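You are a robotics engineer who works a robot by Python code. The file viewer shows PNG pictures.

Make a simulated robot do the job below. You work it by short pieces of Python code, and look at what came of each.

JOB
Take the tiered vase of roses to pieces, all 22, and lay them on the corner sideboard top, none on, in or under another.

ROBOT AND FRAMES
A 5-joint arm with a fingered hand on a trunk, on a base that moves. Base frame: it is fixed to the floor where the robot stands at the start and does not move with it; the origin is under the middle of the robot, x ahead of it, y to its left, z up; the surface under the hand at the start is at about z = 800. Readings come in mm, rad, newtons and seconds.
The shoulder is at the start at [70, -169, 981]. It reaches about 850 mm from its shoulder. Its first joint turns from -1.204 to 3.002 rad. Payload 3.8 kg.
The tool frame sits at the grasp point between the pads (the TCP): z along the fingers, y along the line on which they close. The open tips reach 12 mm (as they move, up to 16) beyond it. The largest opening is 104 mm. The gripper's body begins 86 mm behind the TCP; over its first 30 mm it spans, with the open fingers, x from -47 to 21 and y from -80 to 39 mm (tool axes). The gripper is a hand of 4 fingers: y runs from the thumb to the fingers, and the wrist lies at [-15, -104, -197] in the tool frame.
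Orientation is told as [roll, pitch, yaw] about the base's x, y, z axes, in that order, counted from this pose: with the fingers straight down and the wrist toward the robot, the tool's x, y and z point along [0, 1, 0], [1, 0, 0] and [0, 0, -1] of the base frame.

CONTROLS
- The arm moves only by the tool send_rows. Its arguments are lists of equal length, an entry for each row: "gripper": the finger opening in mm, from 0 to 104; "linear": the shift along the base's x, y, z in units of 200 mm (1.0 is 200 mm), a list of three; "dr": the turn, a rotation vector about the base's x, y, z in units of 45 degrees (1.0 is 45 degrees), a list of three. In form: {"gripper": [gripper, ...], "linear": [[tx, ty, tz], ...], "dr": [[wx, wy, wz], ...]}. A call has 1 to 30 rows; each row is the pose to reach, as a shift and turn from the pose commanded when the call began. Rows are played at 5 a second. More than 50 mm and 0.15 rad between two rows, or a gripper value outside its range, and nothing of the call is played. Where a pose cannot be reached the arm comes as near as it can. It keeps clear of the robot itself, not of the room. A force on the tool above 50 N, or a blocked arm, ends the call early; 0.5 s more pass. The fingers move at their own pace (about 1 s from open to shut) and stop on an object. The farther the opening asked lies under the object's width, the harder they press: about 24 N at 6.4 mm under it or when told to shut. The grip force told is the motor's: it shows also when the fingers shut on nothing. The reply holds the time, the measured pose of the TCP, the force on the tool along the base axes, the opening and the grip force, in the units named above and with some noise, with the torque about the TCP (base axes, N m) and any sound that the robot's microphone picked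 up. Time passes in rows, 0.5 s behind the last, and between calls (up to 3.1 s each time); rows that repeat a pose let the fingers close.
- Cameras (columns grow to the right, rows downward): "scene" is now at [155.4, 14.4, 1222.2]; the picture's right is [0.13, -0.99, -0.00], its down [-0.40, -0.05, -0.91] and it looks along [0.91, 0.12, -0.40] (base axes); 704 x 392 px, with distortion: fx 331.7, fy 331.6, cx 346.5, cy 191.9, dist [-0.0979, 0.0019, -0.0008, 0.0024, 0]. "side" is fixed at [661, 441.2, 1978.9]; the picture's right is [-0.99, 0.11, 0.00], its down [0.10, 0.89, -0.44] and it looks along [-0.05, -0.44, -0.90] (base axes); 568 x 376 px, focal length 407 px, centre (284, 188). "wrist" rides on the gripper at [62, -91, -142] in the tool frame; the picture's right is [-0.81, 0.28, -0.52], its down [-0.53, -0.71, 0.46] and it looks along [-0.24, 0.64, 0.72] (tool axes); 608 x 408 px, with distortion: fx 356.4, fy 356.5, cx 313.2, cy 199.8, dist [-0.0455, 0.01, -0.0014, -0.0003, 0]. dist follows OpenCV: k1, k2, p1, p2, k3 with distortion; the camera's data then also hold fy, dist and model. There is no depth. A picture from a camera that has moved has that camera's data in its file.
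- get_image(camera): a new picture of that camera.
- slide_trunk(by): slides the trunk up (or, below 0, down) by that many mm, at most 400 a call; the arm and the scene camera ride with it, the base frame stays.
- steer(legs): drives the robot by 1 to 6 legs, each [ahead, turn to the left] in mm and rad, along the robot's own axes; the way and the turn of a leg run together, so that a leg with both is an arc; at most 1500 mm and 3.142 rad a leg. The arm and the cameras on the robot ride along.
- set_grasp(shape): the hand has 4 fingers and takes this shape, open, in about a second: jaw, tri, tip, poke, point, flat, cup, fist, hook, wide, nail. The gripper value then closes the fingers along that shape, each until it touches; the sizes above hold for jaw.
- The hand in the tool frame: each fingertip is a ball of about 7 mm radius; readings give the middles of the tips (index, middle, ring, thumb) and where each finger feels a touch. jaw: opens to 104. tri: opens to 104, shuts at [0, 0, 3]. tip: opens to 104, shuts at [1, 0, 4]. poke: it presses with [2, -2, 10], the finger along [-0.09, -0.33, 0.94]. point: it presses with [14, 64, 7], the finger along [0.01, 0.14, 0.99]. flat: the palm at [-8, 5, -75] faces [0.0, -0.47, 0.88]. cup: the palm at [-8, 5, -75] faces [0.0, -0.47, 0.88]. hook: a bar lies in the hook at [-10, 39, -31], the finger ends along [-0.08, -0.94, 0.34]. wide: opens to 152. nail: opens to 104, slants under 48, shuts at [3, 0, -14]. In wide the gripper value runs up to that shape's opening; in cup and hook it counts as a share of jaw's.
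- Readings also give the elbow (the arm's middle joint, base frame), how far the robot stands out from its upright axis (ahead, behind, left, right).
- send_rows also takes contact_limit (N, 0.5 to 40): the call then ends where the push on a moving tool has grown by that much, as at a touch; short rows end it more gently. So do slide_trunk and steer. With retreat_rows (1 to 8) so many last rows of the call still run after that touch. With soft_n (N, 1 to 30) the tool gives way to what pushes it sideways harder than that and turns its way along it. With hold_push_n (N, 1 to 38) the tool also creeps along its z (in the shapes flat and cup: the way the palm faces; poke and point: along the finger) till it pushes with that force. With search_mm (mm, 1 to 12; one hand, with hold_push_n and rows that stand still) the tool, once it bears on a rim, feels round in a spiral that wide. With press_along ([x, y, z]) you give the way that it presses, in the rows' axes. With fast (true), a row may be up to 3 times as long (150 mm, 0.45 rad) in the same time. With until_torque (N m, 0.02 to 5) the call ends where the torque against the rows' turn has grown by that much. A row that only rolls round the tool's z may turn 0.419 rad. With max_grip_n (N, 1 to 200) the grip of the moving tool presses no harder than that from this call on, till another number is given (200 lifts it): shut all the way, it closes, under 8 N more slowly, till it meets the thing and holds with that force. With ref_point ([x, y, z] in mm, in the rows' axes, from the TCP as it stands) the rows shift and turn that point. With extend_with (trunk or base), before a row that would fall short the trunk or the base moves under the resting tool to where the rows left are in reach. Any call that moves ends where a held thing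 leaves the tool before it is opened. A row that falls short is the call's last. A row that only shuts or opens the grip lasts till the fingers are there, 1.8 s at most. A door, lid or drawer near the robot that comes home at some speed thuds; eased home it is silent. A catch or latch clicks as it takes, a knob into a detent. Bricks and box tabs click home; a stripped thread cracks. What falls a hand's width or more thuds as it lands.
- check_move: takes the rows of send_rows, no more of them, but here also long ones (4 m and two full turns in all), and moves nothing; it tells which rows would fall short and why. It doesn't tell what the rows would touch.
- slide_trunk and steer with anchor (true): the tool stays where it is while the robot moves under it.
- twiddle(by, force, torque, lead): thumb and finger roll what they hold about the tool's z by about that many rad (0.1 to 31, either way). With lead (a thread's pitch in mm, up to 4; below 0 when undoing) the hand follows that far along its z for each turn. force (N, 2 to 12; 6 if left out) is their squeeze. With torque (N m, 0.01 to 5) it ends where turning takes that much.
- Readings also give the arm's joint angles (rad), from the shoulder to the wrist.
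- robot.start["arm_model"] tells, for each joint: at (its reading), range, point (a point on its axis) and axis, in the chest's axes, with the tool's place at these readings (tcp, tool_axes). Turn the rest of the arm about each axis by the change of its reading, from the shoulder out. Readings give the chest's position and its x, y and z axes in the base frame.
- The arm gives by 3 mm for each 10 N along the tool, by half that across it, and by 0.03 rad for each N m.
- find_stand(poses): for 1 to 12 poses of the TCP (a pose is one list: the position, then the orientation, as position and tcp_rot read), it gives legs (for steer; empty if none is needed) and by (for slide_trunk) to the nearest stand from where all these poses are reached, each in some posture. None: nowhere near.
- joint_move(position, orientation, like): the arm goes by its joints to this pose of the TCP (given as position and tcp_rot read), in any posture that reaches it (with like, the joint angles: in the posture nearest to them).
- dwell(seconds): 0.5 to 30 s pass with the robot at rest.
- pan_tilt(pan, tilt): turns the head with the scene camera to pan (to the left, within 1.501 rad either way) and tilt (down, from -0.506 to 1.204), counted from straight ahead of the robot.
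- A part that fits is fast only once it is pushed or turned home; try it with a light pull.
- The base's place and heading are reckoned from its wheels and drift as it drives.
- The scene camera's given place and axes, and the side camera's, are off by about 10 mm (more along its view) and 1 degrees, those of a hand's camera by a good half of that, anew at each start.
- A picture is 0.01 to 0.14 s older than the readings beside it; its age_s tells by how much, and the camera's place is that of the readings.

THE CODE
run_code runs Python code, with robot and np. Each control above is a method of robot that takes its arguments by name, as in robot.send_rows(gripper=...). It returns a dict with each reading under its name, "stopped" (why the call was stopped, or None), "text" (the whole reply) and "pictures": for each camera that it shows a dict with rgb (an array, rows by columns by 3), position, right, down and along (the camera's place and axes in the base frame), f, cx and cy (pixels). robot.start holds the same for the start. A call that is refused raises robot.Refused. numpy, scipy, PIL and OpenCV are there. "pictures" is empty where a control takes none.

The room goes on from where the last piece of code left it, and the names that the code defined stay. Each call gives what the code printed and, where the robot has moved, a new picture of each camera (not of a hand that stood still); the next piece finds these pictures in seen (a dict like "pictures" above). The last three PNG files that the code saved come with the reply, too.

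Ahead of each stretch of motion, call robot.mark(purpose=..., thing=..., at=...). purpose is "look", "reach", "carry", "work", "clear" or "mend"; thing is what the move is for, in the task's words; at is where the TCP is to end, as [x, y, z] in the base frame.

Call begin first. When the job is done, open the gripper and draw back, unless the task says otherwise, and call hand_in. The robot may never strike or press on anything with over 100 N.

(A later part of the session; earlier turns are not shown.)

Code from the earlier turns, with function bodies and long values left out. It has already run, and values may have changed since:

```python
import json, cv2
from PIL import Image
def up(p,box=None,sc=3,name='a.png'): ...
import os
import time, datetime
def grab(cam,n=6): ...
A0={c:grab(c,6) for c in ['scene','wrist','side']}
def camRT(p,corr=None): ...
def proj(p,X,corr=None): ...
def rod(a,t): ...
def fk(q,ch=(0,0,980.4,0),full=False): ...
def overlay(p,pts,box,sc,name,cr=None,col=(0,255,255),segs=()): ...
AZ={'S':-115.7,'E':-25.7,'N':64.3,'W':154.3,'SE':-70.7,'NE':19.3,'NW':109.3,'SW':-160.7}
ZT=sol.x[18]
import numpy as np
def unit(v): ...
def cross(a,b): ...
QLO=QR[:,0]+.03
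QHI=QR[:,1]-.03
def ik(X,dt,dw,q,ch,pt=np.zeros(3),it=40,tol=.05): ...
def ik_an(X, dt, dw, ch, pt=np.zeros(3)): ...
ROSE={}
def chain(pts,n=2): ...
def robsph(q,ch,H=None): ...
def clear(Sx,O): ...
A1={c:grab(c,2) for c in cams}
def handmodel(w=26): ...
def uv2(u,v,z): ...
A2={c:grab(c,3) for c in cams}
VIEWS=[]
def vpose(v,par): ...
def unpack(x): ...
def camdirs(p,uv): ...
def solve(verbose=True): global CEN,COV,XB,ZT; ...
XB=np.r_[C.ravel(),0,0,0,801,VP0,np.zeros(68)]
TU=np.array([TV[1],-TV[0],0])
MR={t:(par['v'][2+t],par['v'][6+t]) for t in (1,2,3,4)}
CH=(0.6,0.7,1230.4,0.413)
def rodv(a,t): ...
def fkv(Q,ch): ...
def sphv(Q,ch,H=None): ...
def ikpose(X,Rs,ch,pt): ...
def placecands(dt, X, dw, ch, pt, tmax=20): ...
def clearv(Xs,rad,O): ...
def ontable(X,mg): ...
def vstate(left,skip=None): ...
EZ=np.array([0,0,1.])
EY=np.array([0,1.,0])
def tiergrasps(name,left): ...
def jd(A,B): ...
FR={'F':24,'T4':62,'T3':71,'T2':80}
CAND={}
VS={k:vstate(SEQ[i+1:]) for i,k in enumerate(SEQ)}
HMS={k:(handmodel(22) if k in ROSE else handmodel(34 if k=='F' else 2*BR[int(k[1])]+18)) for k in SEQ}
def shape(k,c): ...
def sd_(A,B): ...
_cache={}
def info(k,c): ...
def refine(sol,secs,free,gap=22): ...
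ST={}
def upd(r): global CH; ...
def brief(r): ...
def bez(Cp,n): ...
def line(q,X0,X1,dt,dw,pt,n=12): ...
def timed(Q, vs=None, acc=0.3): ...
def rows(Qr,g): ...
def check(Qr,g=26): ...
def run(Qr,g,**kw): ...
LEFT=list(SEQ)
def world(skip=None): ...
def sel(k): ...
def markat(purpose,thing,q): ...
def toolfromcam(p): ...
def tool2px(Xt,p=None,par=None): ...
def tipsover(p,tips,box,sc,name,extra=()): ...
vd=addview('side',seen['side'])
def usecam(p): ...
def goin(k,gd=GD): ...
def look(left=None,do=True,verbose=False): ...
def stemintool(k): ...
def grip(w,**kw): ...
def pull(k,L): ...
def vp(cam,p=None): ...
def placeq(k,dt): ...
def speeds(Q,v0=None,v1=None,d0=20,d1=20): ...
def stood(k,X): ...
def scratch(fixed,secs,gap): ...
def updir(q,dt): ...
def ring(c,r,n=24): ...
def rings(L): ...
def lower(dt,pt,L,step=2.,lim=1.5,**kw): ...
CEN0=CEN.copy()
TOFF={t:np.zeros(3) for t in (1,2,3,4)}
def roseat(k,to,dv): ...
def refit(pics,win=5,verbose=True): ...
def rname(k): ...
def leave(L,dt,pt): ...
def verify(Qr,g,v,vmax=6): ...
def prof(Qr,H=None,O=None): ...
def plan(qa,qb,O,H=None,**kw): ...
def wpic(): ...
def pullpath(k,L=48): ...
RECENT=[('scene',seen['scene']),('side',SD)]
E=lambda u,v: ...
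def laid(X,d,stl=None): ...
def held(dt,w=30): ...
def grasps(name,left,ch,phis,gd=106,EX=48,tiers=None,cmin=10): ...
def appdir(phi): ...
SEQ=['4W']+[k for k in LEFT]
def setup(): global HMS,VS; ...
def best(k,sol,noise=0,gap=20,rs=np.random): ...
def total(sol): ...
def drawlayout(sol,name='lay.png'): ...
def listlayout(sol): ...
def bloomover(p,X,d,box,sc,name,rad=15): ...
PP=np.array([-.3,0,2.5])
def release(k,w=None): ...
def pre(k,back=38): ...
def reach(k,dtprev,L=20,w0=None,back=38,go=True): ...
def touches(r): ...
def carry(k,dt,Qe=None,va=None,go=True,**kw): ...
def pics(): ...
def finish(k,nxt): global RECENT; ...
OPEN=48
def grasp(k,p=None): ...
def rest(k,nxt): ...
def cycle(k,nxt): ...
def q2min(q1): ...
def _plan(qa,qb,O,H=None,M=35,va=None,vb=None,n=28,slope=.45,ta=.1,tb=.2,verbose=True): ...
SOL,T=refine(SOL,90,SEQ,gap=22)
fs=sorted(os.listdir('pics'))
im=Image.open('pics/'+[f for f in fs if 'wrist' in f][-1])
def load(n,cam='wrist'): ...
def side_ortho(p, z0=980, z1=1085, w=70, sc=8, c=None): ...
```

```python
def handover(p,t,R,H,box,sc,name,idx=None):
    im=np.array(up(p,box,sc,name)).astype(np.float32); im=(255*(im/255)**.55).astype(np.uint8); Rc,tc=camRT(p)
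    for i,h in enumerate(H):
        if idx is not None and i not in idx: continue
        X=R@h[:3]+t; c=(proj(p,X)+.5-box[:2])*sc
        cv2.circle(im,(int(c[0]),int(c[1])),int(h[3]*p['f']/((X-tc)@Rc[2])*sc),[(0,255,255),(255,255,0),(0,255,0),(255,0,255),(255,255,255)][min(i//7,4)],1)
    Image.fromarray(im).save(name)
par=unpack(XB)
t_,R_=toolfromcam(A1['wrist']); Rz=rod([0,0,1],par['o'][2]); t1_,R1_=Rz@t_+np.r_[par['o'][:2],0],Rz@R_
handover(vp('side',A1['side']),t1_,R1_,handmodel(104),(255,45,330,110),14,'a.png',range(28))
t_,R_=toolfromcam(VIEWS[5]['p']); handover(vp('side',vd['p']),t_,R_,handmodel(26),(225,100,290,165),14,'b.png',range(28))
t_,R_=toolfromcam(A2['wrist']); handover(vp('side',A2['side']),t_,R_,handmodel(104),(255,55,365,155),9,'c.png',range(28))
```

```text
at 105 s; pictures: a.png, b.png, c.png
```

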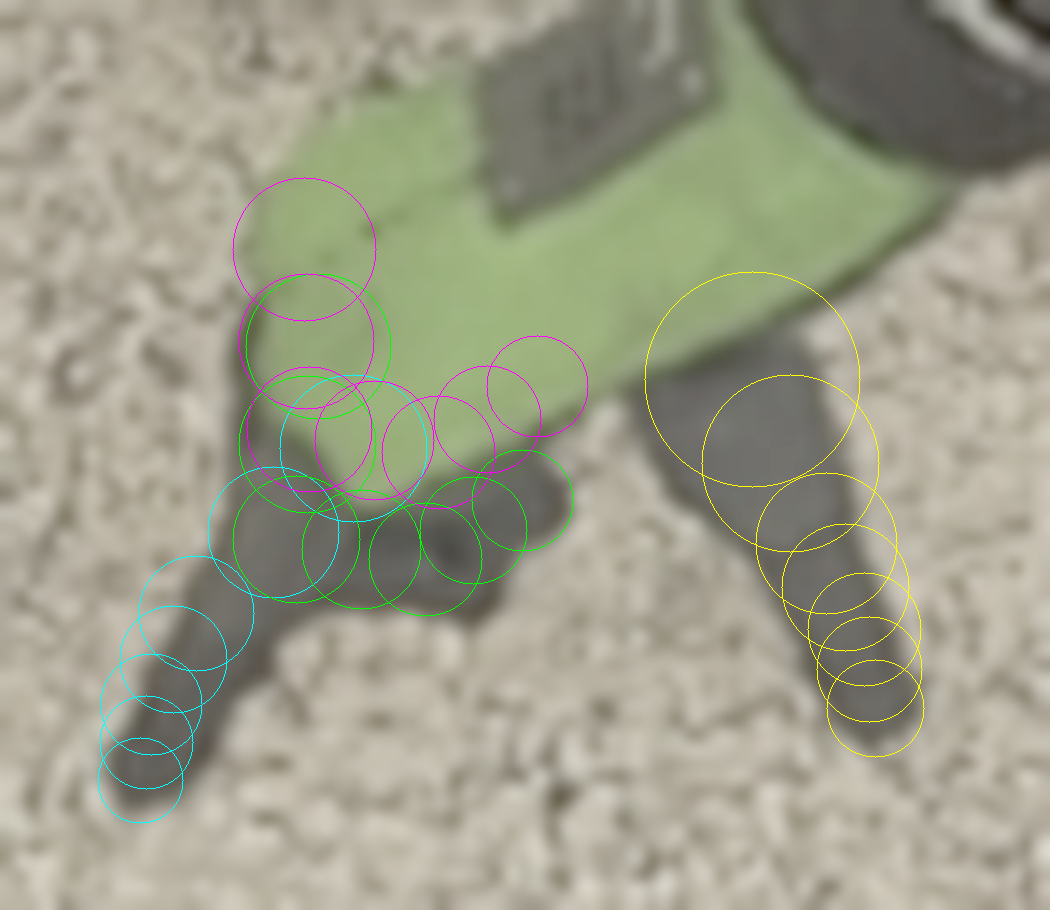

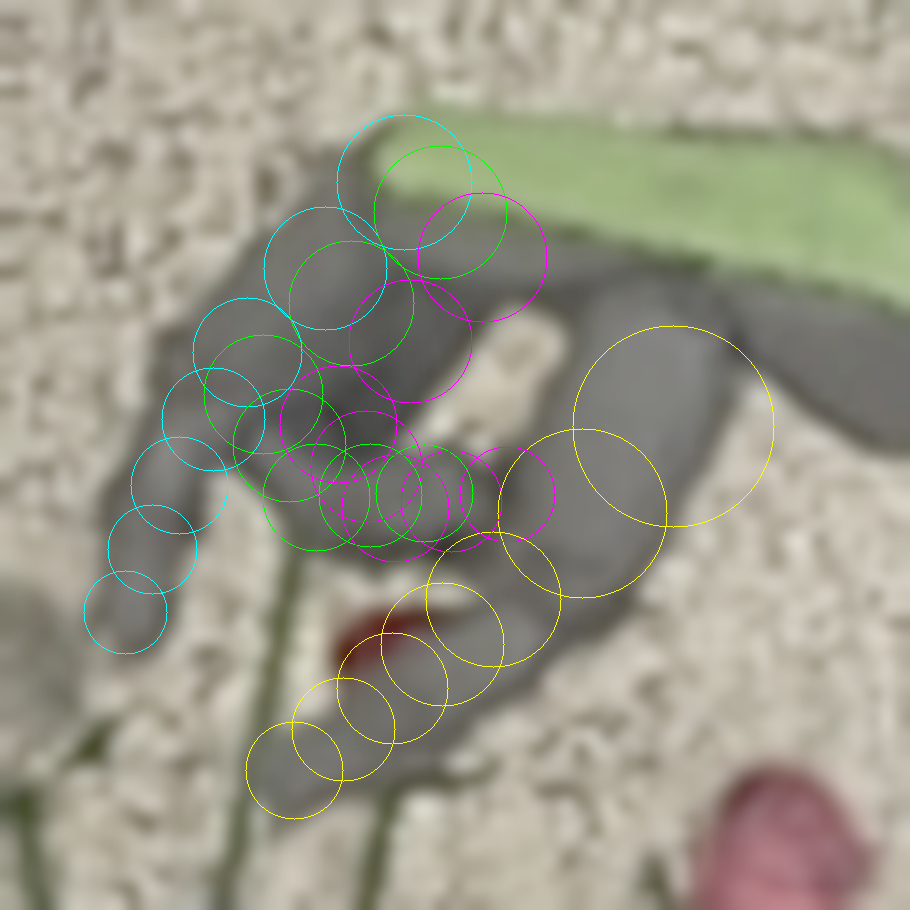

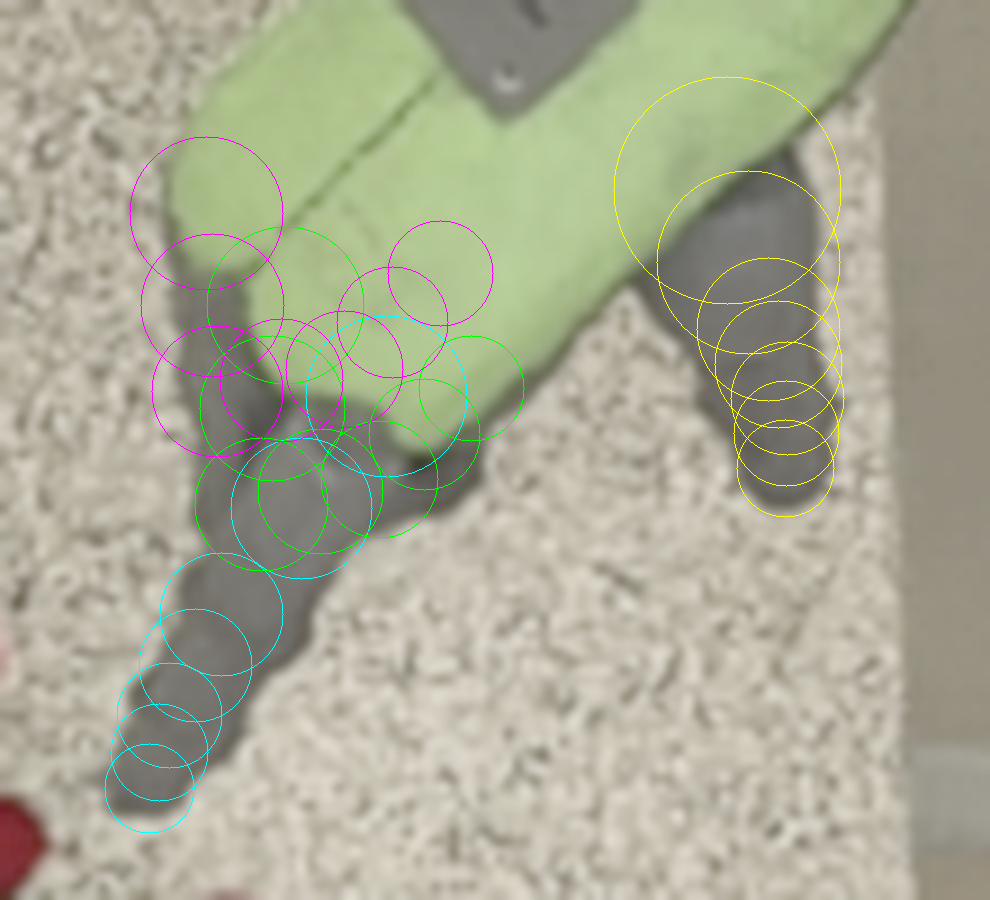

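```python
src='''
TZ={4:992.,3:928.,2:864.,1:800.5}; TB={4:31.5,3:39.2,2:48.5,1:60.}; TT={4:20.3,3:27.3,2:34.,1:42.}; TFT={4:26.5,3:33.,2:42.,1:55.}
def tprof(t):
    z=np.array([0,11,14,22,30,38,46,54,63.5]); f=np.array([0,0,0,.9,1,.93,.72,.43,0])
    r=np.where(z<20,TFT[t],0)+np.where(z>=20,TT[t]+(TB[t]-TT[t])*f,0); r[2]=TFT[t]+(TB[t]-TFT[t])*.45; return z,r
def tiersdf(P,t,c=None,yaw=None,z0=None):
    c=CEN0+TOFF[t][:2] if c is None else c; yaw=TOFF[t][2]+unpack(XB)['v'][2] if yaw is None else yaw; z0=TZ[t] if z0 is None else z0
    p=P-np.r_[c,z0]; rr=np.hypot(p[...,0],p[...,1]); z=p[...,2]; zs,rs_=tprof(t)
    V=np.c_[np.r_[0,rs_,0],np.r_[0,zs,zs[-1]]]; d=np.full(rr.shape,1e9)
    for a,b in zip(V[:-1],V[1:]):
        e=b-a; h=np.clip(((rr-a[0])*e[0]+(z-a[1])*e[1])/(e@e),0,1); d=np.minimum(d,np.hypot(rr-a[0]-h*e[0],z-a[1]-h*e[1]))
    d=np.where((z>0)&(z<zs[-1])&(rr<np.interp(z,zs,rs_)),-d,d)
    a0=np.radians(AZ['E'] if t%2==0 else AZ['NE'])+yaw; pl=p@rod(EZ,a0)
    hw={4:10,3:13,2:16,1:20}[t]; b=np.abs(pl-[0,0,69])-[hw,hw,6]; d=np.minimum(d,np.linalg.norm(np.maximum(b,0),axis=-1)+np.minimum(b.max(-1),0))
    u=np.maximum(np.abs(pl[...,0]),np.abs(pl[...,1])); w=np.minimum(np.abs(pl[...,0]),np.abs(pl[...,1])); tl=np.radians(39)
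    du=u-MR[t][0]; dz=z-(MR[t][1]-TZ[t]); al=du*np.sin(tl)+dz*np.cos(tl); rad=np.hypot(du*np.cos(tl)-dz*np.sin(tl),w)
    d=np.minimum(d,np.where((al>0)|(al<-46),np.hypot(np.maximum(al,-46-al),np.maximum(rad-7.5,0)),rad-7.5)); d=np.minimum(d,np.hypot(al,np.maximum(rad-9.5,0)))
    return d
def hand2(shape,w):
    h=w/2; xs={'tip':[.5],'tri':[8.5,-8.5],'jaw':[6.3,-11,-28]}[shape]; H=[]; mc=[(11,25,-80),(-11,28,-79),(-33,27,-74)]
    for i,x in enumerate(xs):
        m=mc[i]; e=3.5*(i==1); H+=chain([(x,7+h,3.5-3.5*(i==2),7),(x*.75+m[0]*.25,17+h*.68+e,-18,7.5),(x*.5+m[0]*.5,27+h*.36+2*e,-42,9),m+(11,)],3)
    H+=chain([(0,-8-h,3,8),(1,-17-h*.72,-18,9),(2,-27-h*.42,-40,11),(4,-33,-80,15)],3)
    if len(xs)<2: H+=chain([(-11,28,-78,10),(-11,29,-37,9),(-10,6,-29,8),(-9,-3,-47,7)],3)
    if len(xs)<3: H+=chain([(-33,27,-75,10),(-30,24,-40,9),(-27,3,-35,8),(-25,-6,-54,7)],3)
    for x in (-30,-12,6): H+=chain([(x,18,-85,17),(x,-55,-128,18)],4)
    H+=[(-15,-71,-153,38),(-15,-104,-197,52),(70,-100,-158,26)]
    return np.array(H,float)
def tiersearch(t,shape,hs,O,show=3):
    c=CEN0+TOFF[t][:2]; zs,rs_=tprof(t); out=[]
    for h in hs:
        w=2*np.interp(h,zs,rs_); Hc=hand2(shape,w); Ho=hand2(shape,w+12); far=Hc[:,2]<-8; X=np.r_[c,TZ[t]+h]; res=[]
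        for az in np.arange(-120,121,3):
            for tau in (-8,-4,0,4,8):
                a=np.radians(az); dw=np.array([np.cos(a)*np.cos(np.radians(tau)),np.sin(a)*np.cos(np.radians(tau)),np.sin(np.radians(tau))])
                for q in IKC(t,az,tau,X,dw):
                    q,e=ik(X,EY,dw,q,CH,PT_,it=3,tol=.5); tt,R=fk(q,CH)
                    if R[2,2]>-.3: continue
                    c1=(tiersdf(Hc[far,:3]@R.T+tt,t)-Hc[far,3]); Po=Ho[:,:3]@R.T+tt
                    c2=(tiersdf(np.array([Po+[0,0,l] for l in (0,10,20,30,45)]),t)-Ho[:,3]).min()
                    c3=clear(np.c_[Po,Ho[:,3]],O)[0] if min(c1.min(),c2)>-2 else 0
                    res.append((min(c1.min(),c2+1,c3-4),az,tau,round(np.degrees(np.arcsin(R[2,0]))),round(c1.min(),1),round(c2,1),round(c3),q))
        res.sort(key=lambda x:-x[0]); print(shape,'h',h,[tuple(float(v) for v in x[1:7]) for x in res[:show]]); out.append(res)
    return out
_ikc={}
def IKC(t,az,tau,X,dw):
    if (t,az,tau) not in _ikc: _ikc[t,az,tau]=ik_an(X,EY,dw,CH,PT_)
    return _ikc[t,az,tau]
'''
exec(src); PT_=np.array([0,0,3.3])
Olow=vstate([k for k in LEFT if k!='T4'])
t0=time.time()
RS={}
for sh in ('tip','tri','jaw'): RS[sh]=tiersearch(4,sh,(28,34,40,46),Olow); print(time.time()-t0)
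```

```text
tip h 28 [(27.0, 8.0, -25.0, -10.0, -11.0, 0.0), (60.0, -4.0, -64.0, -9.5, -11.1, 0.0), (30.0, 8.0, -28.0, -9.8, -11.3, 0.0)]
tip h 34 [(-12.0, 8.0, 6.0, -6.0, -6.0, 0.0), (-15.0, 8.0, 8.0, -6.6, -6.9, 0.0), (-12.0, 4.0, 5.0, -6.7, -6.7, 0.0)]
tip h 40 [(-6.0, -8.0, -2.0, -5.3, -5.3, 0.0), (-9.0, -8.0, -1.0, -5.3, -5.3, 0.0), (-3.0, -8.0, -4.0, -5.4, -5.4, 0.0)]
tip h 46 [(0.0, 4.0, -4.0, -3.8, -3.8, 0.0), (0.0, 8.0, -3.0, -3.7, -3.7, 0.0), (3.0, 0.0, -7.0, -3.8, -3.8, 0.0)]
1.1693267822265625
tri h 28 [(6.0, 4.0, -8.0, -1.5, -1.5, 16.0), (6.0, 0.0, -9.0, -1.5, -1.5, 16.0), (6.0, 8.0, -8.0, -1.6, -1.6, 13.0)]
tri h 34 [(6.0, -8.0, -8.0, 1.2, 1.2, 16.0), (9.0, -8.0, -10.0, 0.7, 0.7, 16.0), (6.0, 8.0, -8.0, 0.6, 0.4, 18.0)]
tri h 40 [(15.0, -8.0, -13.0, 3.1, 3.1, 22.0), (12.0, -8.0, -12.0, 3.0, 3.0, 22.0), (9.0, -8.0, -10.0, 2.9, 2.9, 22.0)]
tri h 46 [(15.0, -4.0, -14.0, 5.3, 4.3, 31.0), (15.0, 0.0, -15.0, 5.1, 5.3, 33.0), (12.0, -4.0, -12.0, 5.3, 3.9, 30.0)]
2.1013588905334473
jaw h 28 [(18.0, -8.0, -15.0, -2.0, -2.5, 0.0), (18.0, -4.0, -16.0, -3.4, -2.4, 0.0), (21.0, -4.0, -18.0, -3.9, -3.9, 0.0)]
jaw h 34 [(21.0, 8.0, -20.0, -1.3, -1.3, 16.0), (21.0, -8.0, -17.0, -1.5, -1.1, 17.0), (21.0, 4.0, -20.0, -1.9, -1.7, 18.0)]
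jaw h 40 [(24.0, 8.0, -23.0, 0.2, -0.9, 22.0), (21.0, 4.0, -20.0, 0.2, -1.2, 24.0), (21.0, 0.0, -19.0, -0.8, -0.6, 27.0)]
jaw h 46 [(24.0, 8.0, -23.0, 2.9, 0.9, 28.0), (24.0, 4.0, -22.0, 1.8, 0.7, 31.0), (27.0, 8.0, -25.0, 0.6, -0.5, 28.0)]
2.9474034309387207
at 105 s; pictures: none, as the robot has not moved
```

```python
PT_=np.array([0.2,0,3.6]); HPEG=70.5
def pegaz(t): return np.radians(AZ['E'] if t%2==0 else AZ['NE'])+TOFF[t][2]+unpack(XB)['v'][2]
def peggrasp(t,dz=0,c=None):
    a=pegaz(t); X=np.r_[CEN0+TOFF[t][:2] if c is None else c,TZ[t]+HPEG+dz]; dw=np.array([np.cos(a),np.sin(a),0])
    qs=[q for q in ik_an(X,EY,dw,CH,PT_) if fk(q,CH)[1][2,2]<-.6]; return qs,X,dw
for k in ('T4','T3','T2'):
    t=int(k[1]); qs,X,dw=peggrasp(t); q=qs[0]; R=fk(q,CH)[1]; vt=R.T@EZ; H=hand2('tip',2*(10+3*(4-t))+6); Po=H[:,:3]@R.T+fk(q,CH)[0]
    print(k,len(qs),q.round(2),vt.round(2),'own',(tiersdf(Po,t)-H[:,3])[H[:,2]<-8].min().round(1),'others',np.round(clear(robsph(q,CH,H),vstate(SEQ[SEQ.index(k)+1:]))))
    g=dict(q=q,qa=q,qe=q,vt=vt,c=np.array([40.]),phi=0); Xs_=[];Qs=[]
    for u in np.arange(600,860,15.):
        for v in np.arange(-620,350,15.):
            X_=uv2(u,v,ZT+HPEG)
            if not ontable(X_,FR[k]+35): continue
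            for q2 in ik_an(X_,vt,EZ,CH,PT_):
                if q2[2]>.55 and q2min(q2[0])+.06<q2[1]<1.15 and (q2>QLO+.08).all() and (q2<QHI-.08).all() and abs(q2[4]-q[4])<1.6: Xs_.append(X_);Qs.append(q2)
    old=CAND[k]['X'][SOL[k]]; n=len(Qs); Xs_=np.array(Xs_)
    CAND[k]=dict(G=[g],gi=np.zeros(n,int),X=Xs_,d=np.zeros((n,3)),Q=np.array(Qs),pen=np.maximum(660-Xs_@TU,0)*.03)
    SOL[k]=int(np.argmin(np.linalg.norm(Xs_[:,:2]-old[:2],axis=1))); print('  ',n,old.round(0),Xs_[SOL[k]].round(0),Qs[SOL[k]].round(2))
src='''
def setup():
    global VS,HMS
    _cache.clear()
    VS={k:vstate([j for j in SEQ[i+1:] if j in LEFT]) for i,k in enumerate(SEQ)}
    HMS={k:(handmodel(46) if k in ROSE else handmodel(44)) for k in SEQ}
    for k in SEQ:
        for g in CAND[k]['G']: g['S']=np.vstack([robsph(g[x],CH,HMS[k]) for x in ('q','qa')])
'''
exec(src); setup(); SOL={k:SOL[k] for k in SEQ}
for k in ('T4','T3','T2'):
    s2={j:c for j,c in SOL.items() if j!=k}; c=best(k,s2,gap=22); print(k,c,c is not None and CAND[k]['X'][c].round(0))
    if c is not None: SOL[k]=c
SOL,T=refine(SOL,60,SEQ,gap=22); print(T); drawlayout(SOL); listlayout(SOL)
```

```text
T4 2 [ 0.9   0.35  1.53 -1.81  0.73] [ 0.23  0.   -0.97] own 8.9 others [ 55. 201. 171.]
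   647 [689. 201. 830.] [685. 207. 871.] [ 0.74 -0.08  1.15 -1.21  0.28]
T3 1 [ 0.81  0.3   1.48 -1.63 -0.17] [-0.31  0.   -0.95] own 8.2 others [ 68. 174. 172.]
   659 [ 716. -436.  830.] [ 721. -436.  871.] [ 0.7   0.81  0.77 -1.23  0.52]
T2 1 [ 0.66  0.34  1.48 -1.53  0.83] [ 0.24 -0.   -0.97] own 8.0 others [ 68. 126. 169.]
   620 [ 719. -259.  830.] [ 719. -254.  871.] [ 0.45  0.64  1.39 -1.53  1.41]
T4 None False
T3 531 [ 721. -436.  871.]
T2 403 [ 719. -254.  871.]
45.88979420379194
T4 0 40 [ 0.9   0.35  1.53 -1.81  0.73] [ 0.74 -0.08  1.15 -1.21  0.28] [685. 207. 871.] 0.98 0
3SW -180 35 [-0.08  0.79  1.58  0.97 -1.11] [-0.26  0.38  2.28 -1.3   0.4 ] [479. -77. 818.] 2.51 7
3NW 0 38 [ 0.33  0.21  1.94 -0.71  1.04] [ 0.1   0.42  1.99 -1.9   1.37] [ 533. -121.  818.] 1.11 -11
3SE -15 33 [ 0.75  0.56  1.58 -1.74  2.52] [ 0.55  0.77  0.87 -1.87  1.68] [ 597. -411.  818.] 0.98 2
3NE 25 30 [ 0.79  0.33  1.27 -0.9   1.91] [ 0.26  0.13  1.69 -1.23  1.04] [633.  57. 818.] 1.38 -5
T3 0 40 [ 0.81  0.3   1.48 -1.63 -0.17] [ 0.7   0.81  0.77 -1.23  0.52] [ 721. -436.  871.] 1.2 0
2W -25 53 [-0.08  0.52  2.08 -0.33  1.18] [-0.23  0.68  2.09 -1.24  0.5 ] [ 547. -184.  818.] 0.84 7
2S -40 71 [-0.06  0.98  1.31  0.62  2.41] [ 0.16  1.03  0.66 -0.88  0.8 ] [ 570. -662.  818.] 1.91 11
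2N 0 72 [ 0.74  0.18  1.36 -1.07  1.16] [ 0.39  0.72  1.21 -1.76  1.78] [ 642. -357.  818.] 1.32 0
2E 5 18 [ 0.79  0.44  1.16 -1.12  2.21] [ 0.51  0.92  0.57 -1.07  1.57] [ 658. -566.  818.] 1.12 8
T2 0 40 [ 0.66  0.34  1.48 -1.53  0.83] [ 0.45  0.64  1.39 -1.53  1.41] [ 719. -254.  871.] 0.69 0
1SW -30 50 [-0.2   0.81  1.48  0.72  1.68] [-0.15  0.65  2.11 -1.83  0.69] [ 479. -234.  818.] 2.38 -7
1NW -20 88 [ 0.36  0.1   1.77 -0.95  0.68] [ 0.26  0.44  1.72 -1.6   0.38] [ 614. -146.  818.] 0.8 -7
1SE -170 83 [ 0.64  0.52  1.33 -1.2  -0.33] [ 0.87  0.14  0.68 -0.82  0.25] [793.  69. 818.] 1.02 5
1NE 160 28 [ 0.89  0.19  0.79 -0.58 -1.75] [ 0.41  0.99  0.51 -1.42  1.19] [ 504. -615.  818.] 2.73 9
at 105 s; pictures: lay.png
```

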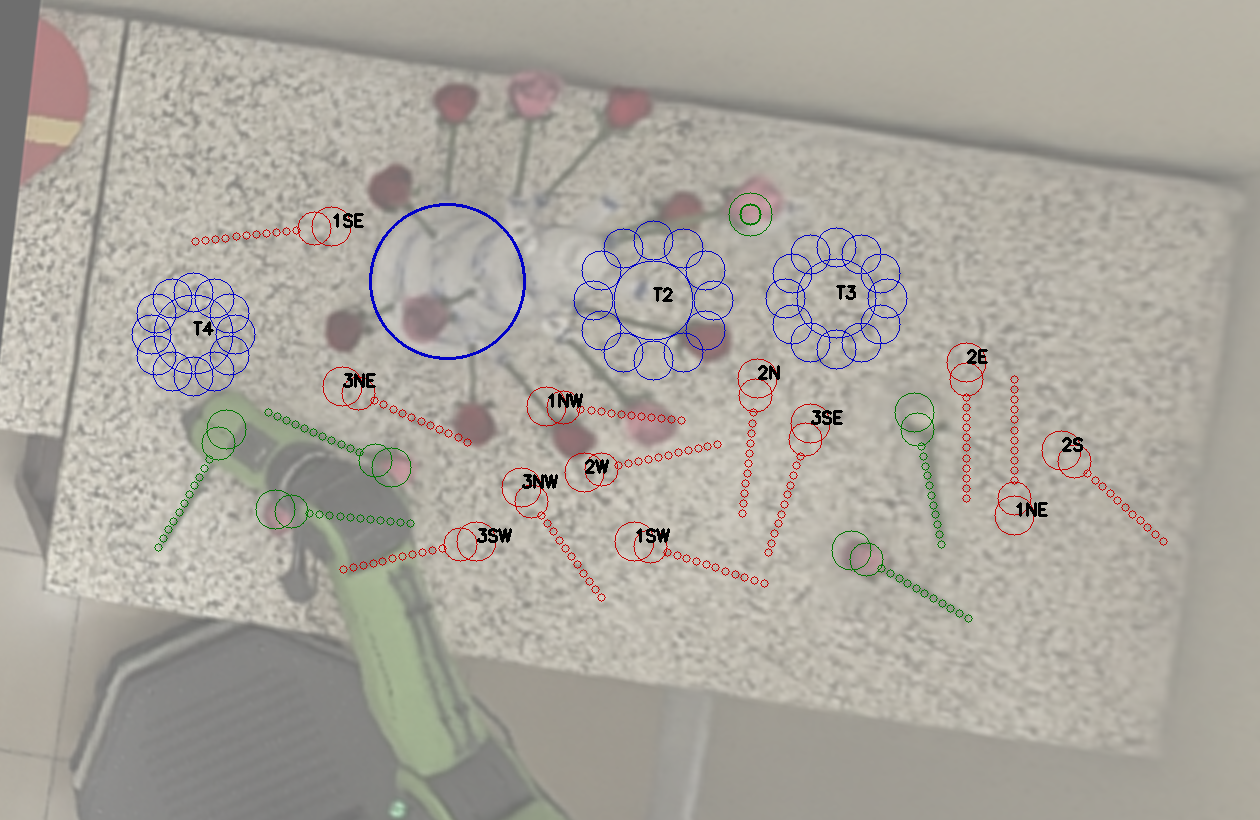

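```python
src='''
def reachtier(k,dtprev,w,L=20,w0=None):
    t=int(k[1]); w0=w0 or OPEN-2; qs,X,dw=peggrasp(t); qg=min(qs,key=lambda q:jd(q,sel(k)['q'])); qa,e=ik(X+[0,0,26],EY,dw,qg,CH,PT_,tol=.02); assert e<.3
    Q0_=leave(L,dtprev,PP)
    Q,v=plan(Q0_[-1],qa,world(),handmodel(w0),va=Q0_[-1]-Q0_[-2],vb=qg-qa,ta=.1,tb=.1,M=36)
    Q=np.vstack([Q0_,Q[1:]]); Qr=timed(Q,speeds(Q,.4,.4,d0=L-5,d1=5)); print(len(Qr),fkv(Qr,CH)[0].round(0).astype(int).tolist()[::2])
    verify(Qr,w,v); markat('reach',rname(k),qg)
    r=run(Qr,np.interp(np.arange(len(Qr)),[4,10],[w0,w])); print('aim',fk(qa,CH)[0].round(1),r['fingertips']); return r
'''
exec(src)
usecam(seen['wrist'])
r=reachtier('T4',ST['dt'],28)
```

```text
plan: viol 0.7 min clear [  9.  27. 168.] len 1.68/1.42
   hard viol 0.0
17 [[590, 177, 830], [594, 176, 879], [618, 171, 961], [642, 157, 1043], [664, 123, 1109], [688, 73, 1132], [713, 19, 1126], [732, -30, 1107], [738, -48, 1092]]
t 108.9 pos [738.9, -48.6, 1090.8] F [-0.2, -0.1, -0.7] w 27.1 gf 0.1 stop None chest [  -0.3      0.5   1231.7      0.413] fit [-0.  -0.1 -0.   0.2  0.   0.1]
   > joints allow a turn about the tool's z of: [0.0, 0.0]
aim [ 738.1  -48.1 1091.9] [[0.2, 21.7, 3.9], [-8.7, -3.2, -47.3], [-24.6, -6.5, -54.5], [0.1, -22.5, 3.3]]
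at 109 s; pictures: scene, wrist, side
```

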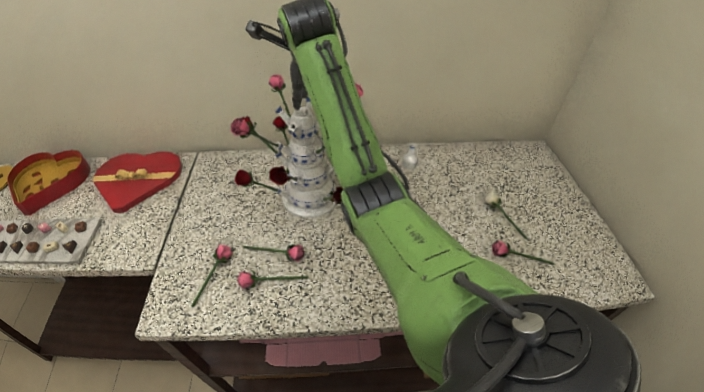

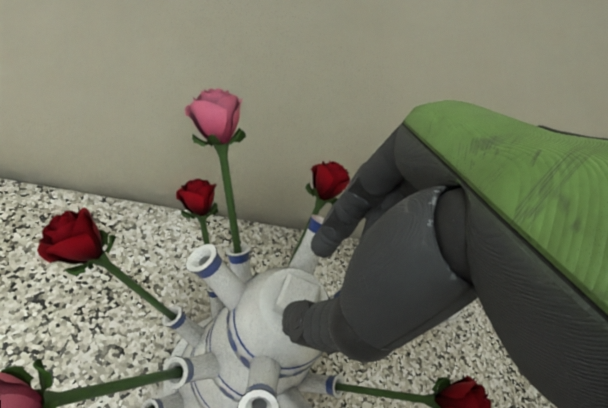

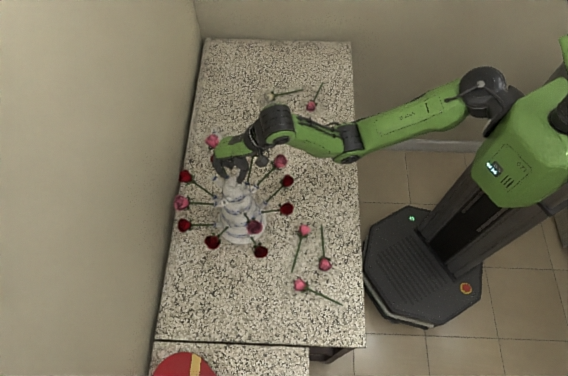

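```python
src='''
def pegsegs(t,hw,c=None,z0=None,rt=None):
    c=CEN0+TOFF[t][:2] if c is None else c; z0=TZ[t]+63.5 if z0 is None else z0; Rz=rod(EZ,pegaz(t)); o=[]
    sq=lambda h,z:[np.r_[c,z]+Rz@np.array([a*h,b*h,0]) for a,b in ((1,1),(1,-1),(-1,-1),(-1,1),(1,1))]
    for h,z in ((hw,z0),(hw,z0+9.5)):
        p=sq(h,z); o+=list(zip(p[:-1],p[1:]))
    o+=list(zip(sq(hw,z0),sq(hw,z0+9.5))); o+=rings([(np.r_[c,z0],rt or TT[t])])
    for j in range(4):
        e=rod(EZ,j*np.pi/2)@Rz[:,0]; m=np.r_[c,MR[t][1]]+e*MR[t][0]; tl=np.radians(39); e1=e*np.cos(tl)-EZ*np.sin(tl); e2=cross(EZ,e)
        p=[m+9.3*(e1*np.cos(a)+e2*np.sin(a)) for a in np.linspace(0,6.283,17)]; o+=list(zip(p[:-1],p[1:]))
    return o
def contrast(p,lo=90,hi=200):
    q=dict(p); q['rgb']=np.clip((p['rgb'].astype(float)-lo)*255/(hi-lo),0,255).astype(np.uint8); return q
'''
exec(src)
WP=grab('wrist',3); pe=refit(RECENT+[('wrist',WP)]); usecam(WP)
overlay(contrast(vp('wrist',WP)),[],(175,205,345,408),5.5,'w.png',segs=pegsegs(4,9.8))
```

```text
tiers {1: [0.3, -0.1, -0.1], 2: [0.3, -0.3, -0.0], 3: [0.1, 0.1, 0.3], 4: [0.1, 0.1, 0.4]} view err [[0.2, -0.1, 0.2], [0.0, 0.1, -0.0], [-0.2, 0.1, -0.0]] rms 0.27
seen [' 3SW 3NW 3SE 3NE 2S 2N 1NW 1SE 1NE', ' 3SW 3NE 2S 2E 1NE', ' 3NW 3NE 2S 2N 1NE']
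at 109 s; pictures: w.png
```

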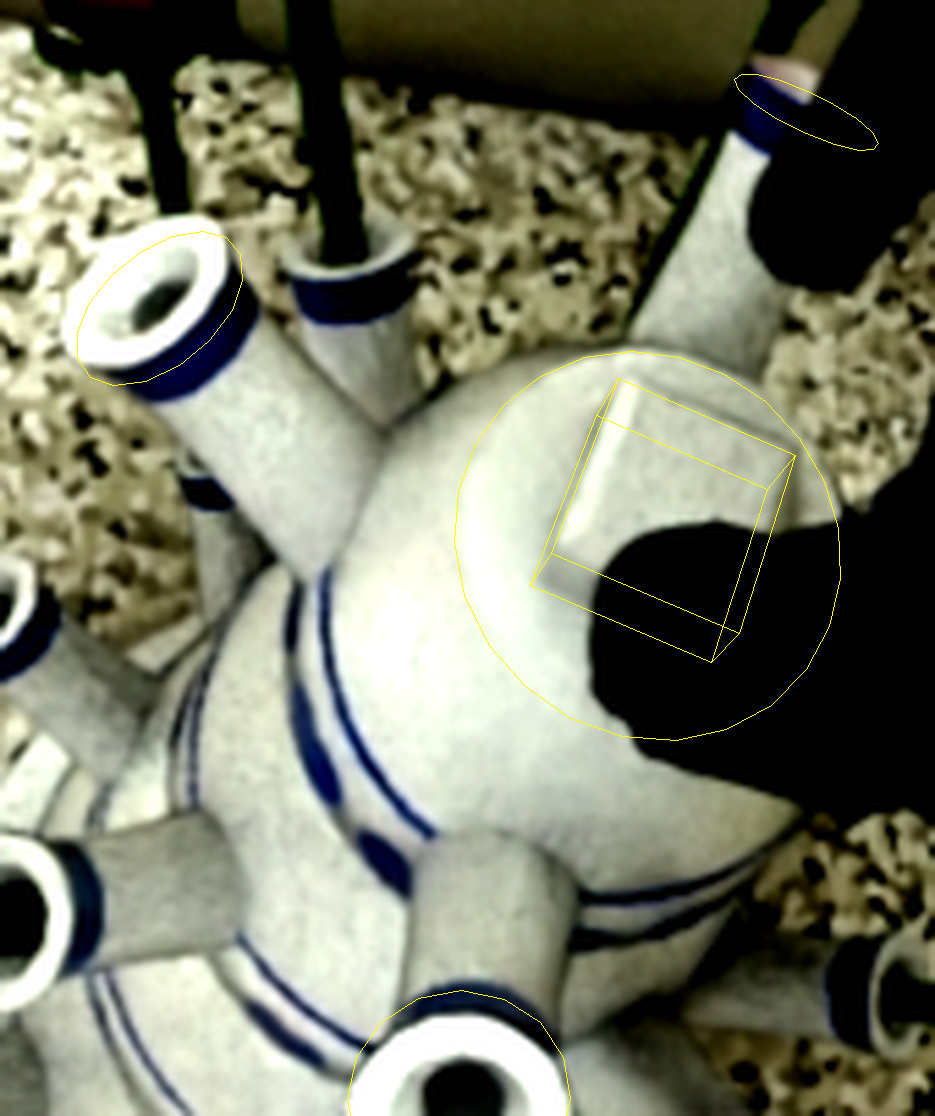

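```python
src='''
def seat(t,w,c=None,below=3.5):
    qs,X,dw=peggrasp(t,c=c); t_,R_=fk(ST['q'],CH); X0=t_+R_@PT_; h0=X0[2]-X[2]; q=ST['q']; Q=[]
    hs=[h for h in (h0-3.5,h0-8,h0-13,h0-17.5) if h>7]+[5.5,3.5,2,.8,-.3,-1.4,-2.5,-below]
    for h in hs:
        a=min(1,(h0-h)/12); q,e=ik(np.r_[X0[:2]*(1-a)+X[:2]*a,X[2]+h],EY,dw,q,CH,PT_,tol=.02); Q.append(q)
    r=robot.send_rows(**rows(np.array(Q),w),contact_limit=1.5); upd(r); brief(r)
    p=wpic(); usecam(p); print('pinch minus aim, tool axes',(ST['R'].T@(ST['t']+ST['R']@PT_-X)).round(1),'dz',((ST['t']+ST['R']@PT_)[2]-X[2]).round(1),r['fingertips']); return r
'''
exec(src)
r=seat(4,28)
```

```text
t 111.5 pos [736.6, -49.3, 1066.4] F [-0.5, 0.2, 2.6] w 29.5 gf 0.0 stop stopped in row 11: the force on the tool changed by as much as was asked; the commanded pose now lies on the row's line, as far along as the tool got chest [  -0.7      0.5   1231.7      0.413] fit [-0.  -0.2 -0.   0.4  0.   0.3]
   > touch: [[-2.3, 21.0, 10.0], -, -, -]
   > joints allow a turn about the tool's z of: [0.0, 0.0]
   > stopped in row 11: the force on the tool changed by as much as was asked; the commanded pose now lies on the row's line, as far along as the tool got
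pinch minus aim, tool axes [-1.   0.1 -1. ] dz 0.7 [[0.2, 21.7, 3.9], [-8.7, -3.2, -47.3], [-24.6, -6.5, -54.5], [-0.1, -22.1, 1.6]]
at 112 s; pictures: scene, wrist, side
```

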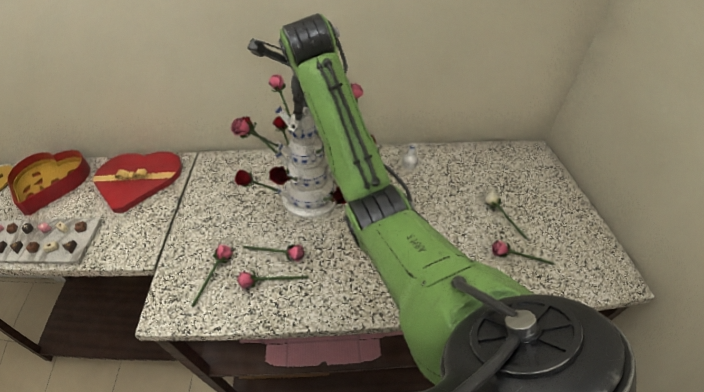

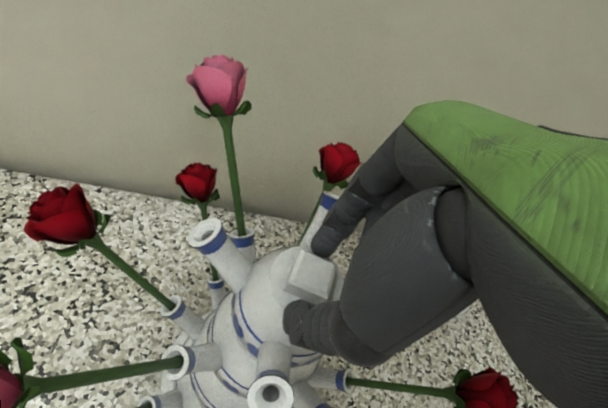

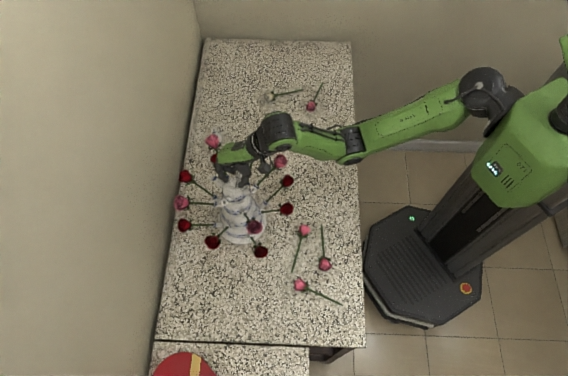

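```python
src='''
def closepeg(t,w,tau=1.5,dz=0.,f=12):
    qs,X,dw=peggrasp(t); t_,R_=fk(ST['q'],CH); X0=t_+R_@PT_; tau0=np.arcsin(R_[2,1]); print('lean now',np.degrees(tau0).round(1))
    a=tau0+np.radians(tau); dw=dw*np.cos(a)+EZ*np.sin(a); q,e=ik(X0+[0,0,dz],EY,dw,ST['q'],CH,PT_,tol=.02); ST['t'],ST['R']=t_,R_
    r=run(np.array([q,q]),[w-3.5,0],max_grip_n=f); tp_=np.array(r['fingertips'])[[0,3]]; print('tips',tp_.tolist())
    p=wpic(); usecam(p); ST['pg']=p; T=touches(r); print('touch heights over flat',[((ST['t']+ST['R']@x)[2]-TZ[t]-63.5).round(1) for x in T],'normals',[unit(ST['R']@(x-c)).round(2) for x,c in zip(T,tp_)])
    print('pinch centre - axis',((ST['t']+ST['R']@tp_.mean(0))-X).round(1)); return r
'''
exec(src)
r=closepeg(4,28)
overlay(contrast(vp('wrist',ST['pg']),40,200),[],(175,205,375,408),5,'w.png',segs=pegsegs(4,9.8))
```

```text
lean now 0.3
t 112.6 pos [737.7, -49.7, 1067.0] F [0.3, -0.2, 2.9] w 23.4 gf 7.5 stop None chest [  -0.8      0.4   1231.7      0.413] fit [-0.  -0.1 -0.   0.2  0.   0.1]
   > touch: [[-0.3, 11.0, 4.1], -, -, [-6.1, -18.2, 9.8]]
   > joints allow a turn about the tool's z of: [0.0, 0.0]
tips [[0.2, 16.2, 3.1], [-0.1, -17.8, 2.1]]
touch heights over flat [np.float64(7.8), np.float64(0.0)] normals [array([-0.9 ,  0.37, -0.24]), array([-0.18, -0.36, -0.92])]
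pinch centre - axis [-2.  -1.5  2. ]
at 113 s; pictures: scene, wrist, side, w.png
```

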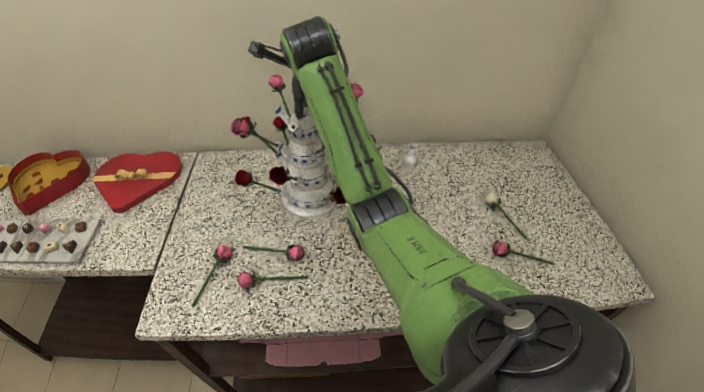

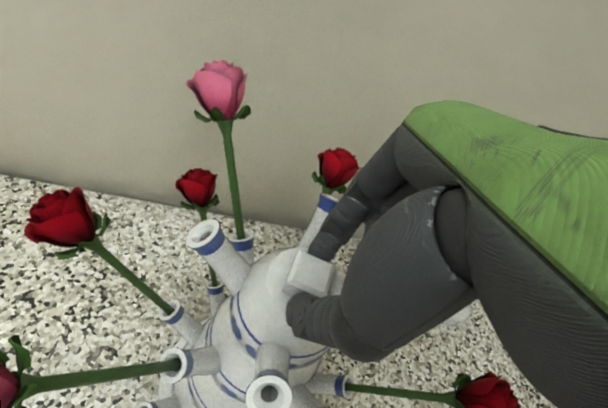

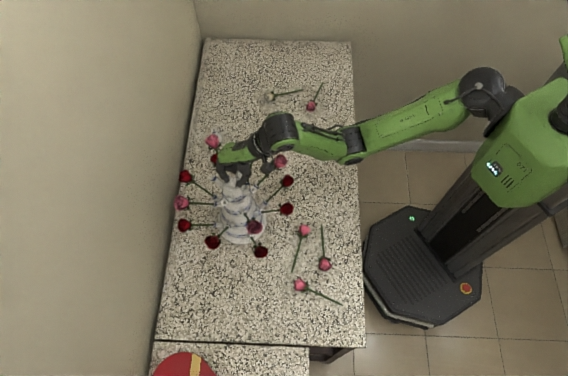

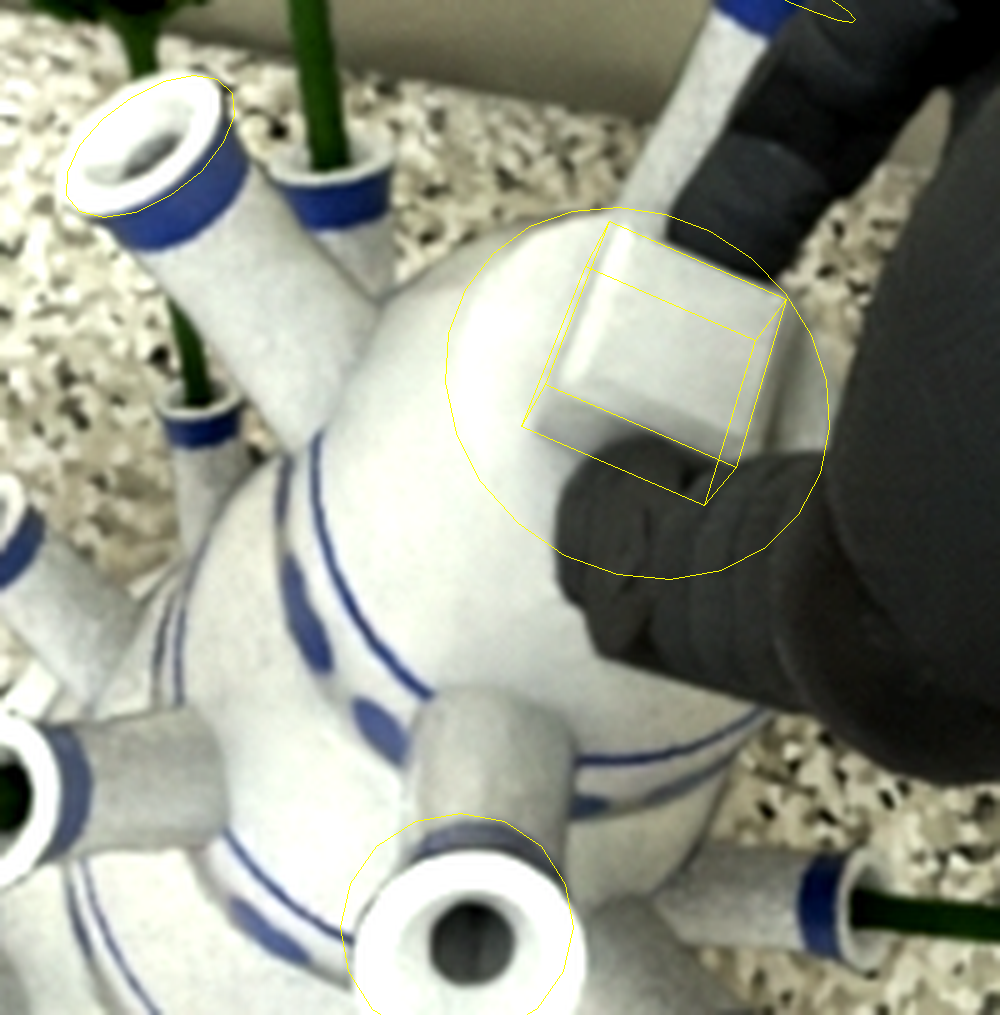

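```python
P_before=ST['pg']; usecam(P_before)
t_,R_=fk(ST['q'],CH); vt=R_.T@EZ; X0=t_+R_@PT_
Q=line(ST['q'],X0,X0+[0,0,8],vt,EZ,PT_,5)[1:]; Q=np.vstack([Q,Q[-1:],Q[-1:],Q[-1:]])
markat('carry',rname('T4'),CAND['T4']['Q'][SOL['T4']])
r=run(Q,0,max_grip_n=12); print(r['fingertips'])
p=wpic(); usecam(p); print('rise',(ST['t']+ST['R']@PT_-X0).round(1))
a=np.array(up(contrast(P_before,40,200),(180,205,360,408),3.5,'a.png')); b=np.array(up(contrast(p,40,200),(180,205,360,408),3.5,'a.png'))
Image.fromarray(np.hstack([a,b])).save('a.png')
def shift(p1,p2,box):
    g=lambda p:cv2.cvtColor(p['rgb'],cv2.COLOR_RGB2GRAY).astype(np.float32)
    x0,y0,x1,y1=box; m=cv2.matchTemplate(cv2.resize(g(p2)[y0-8:y1+8,x0-8:x1+8],None,fx=4,fy=4),cv2.resize(g(p1)[y0:y1,x0:x1],None,fx=4,fy=4),cv2.TM_CCOEFF_NORMED)
    k=np.unravel_index(m.argmax(),m.shape); return (k[1]/4-8,k[0]/4-8,round(float(m.max()),2))
print('peg',shift(P_before,p,(283,255,305,285)),'spoutN',shift(P_before,p,(195,228,225,255)),'spoutW',shift(P_before,p,(255,378,285,398)))
```

```text
t 114.1 pos [737.7, -49.6, 1073.9] F [-0.4, 0.2, -3.5] w 18.9 gf 12.0 stop None chest [  -0.1      0.5   1231.7      0.413] fit [-0.  -0.  -0.   0.1  0.   0.1]
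   > mean force: [-0.14, 0.12, -2.42]
   > touch: [[1.3, 9.4, 3.9], -, -, [-0.1, -10.3, 3.2]]
   > joints allow a turn about the tool's z of: [0.0, 0.0]
[[2.3, 13.2, 2.1], [-8.2, -1.8, -58.0], [-24.4, -4.0, -65.1], [0.0, -15.9, 2.0]]
rise [ 1.6 -0.4  8.1]
peg (np.float64(-2.75), np.float64(4.0), 0.91) spoutN (np.float64(-4.0), np.float64(5.75), 0.98) spoutW (np.float64(-0.5), np.float64(5.75), 0.99)
at 114 s; pictures: scene, wrist, side, a.png
```

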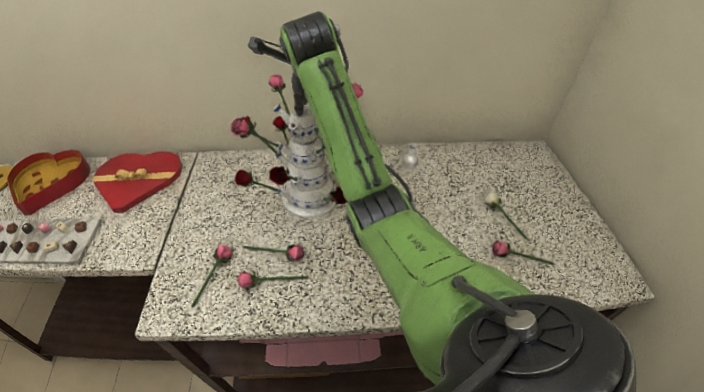

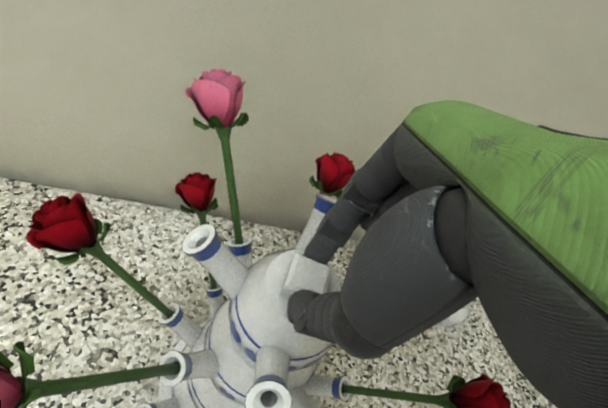

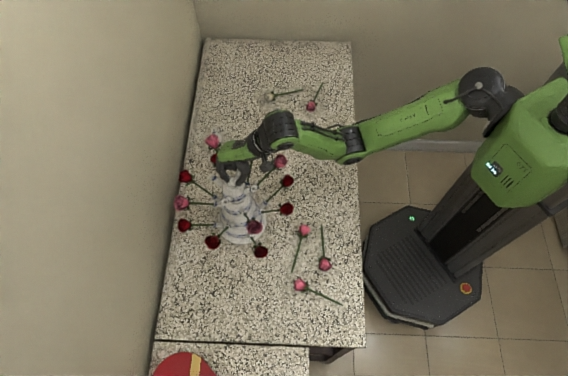

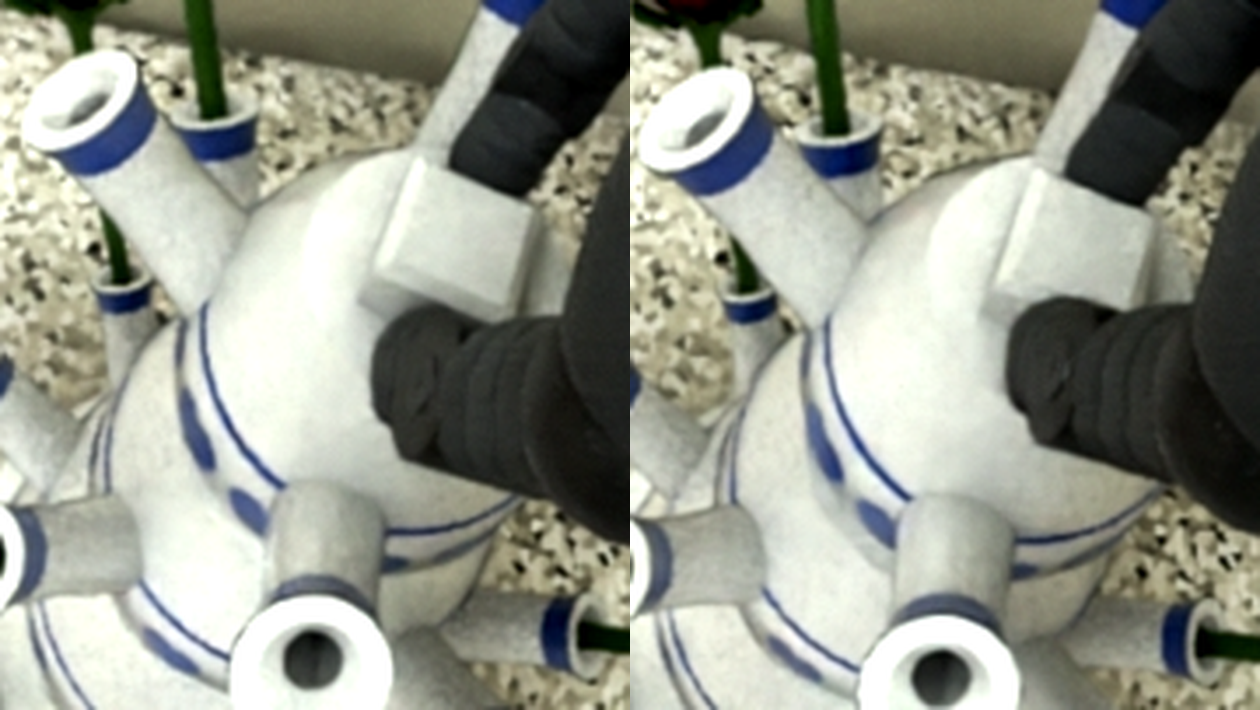

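```python
markat('mend',rname('T4'),ST['q'])
t_,R_=fk(ST['q'],CH); X1=t_+R_@PT_; ST['t'],ST['R']=t_,R_
Q=line(ST['q'],X1,X1+[-.8,.2,-8],R_.T@EZ,EZ,PT_,6)[1:]
r=robot.send_rows(**rows(Q,0),contact_limit=2.3); upd(r); brief(r)
r=grip(30)
```

```text
t 115.8 pos [737.1, -49.0, 1068.4] F [1.0, -0.5, 0.4] w 18.9 gf 12.2 stop stopped in row 5: the force on the tool changed by as much as was asked; the commanded pose now lies on the row's line, as far along as the tool got chest [  -0.5      0.3   1231.6      0.413] fit [ 0.  0.  0. -0. -0. -0.]
   > touch: [[1.6, 9.2, 2.7], -, -, [0.0, -11.9, 3.3]]
   > joints allow a turn about the tool's z of: [0.0, 0.0]
   > stopped in row 5: the force on the tool changed by as much as was asked; the commanded pose now lies on the row's line, as far along as the tool got
t 117.3 pos [737.2, -49.0, 1068.2] F [-0.7, -0.1, 0.0] w 28.4 gf 0.1 stop None chest [  -0.4      0.5   1231.7      0.413] fit [ 0.   0.   0.  -0.1 -0.  -0. ]
   > mean force: [-0.11, -0.13, 0.46]
   > joints allow a turn about the tool's z of: [0.0, 0.0]
   tips [1.3, 21.7, 4.2] [-0.2, -22.6, 3.8]
at 117 s; pictures: scene, wrist, side
```

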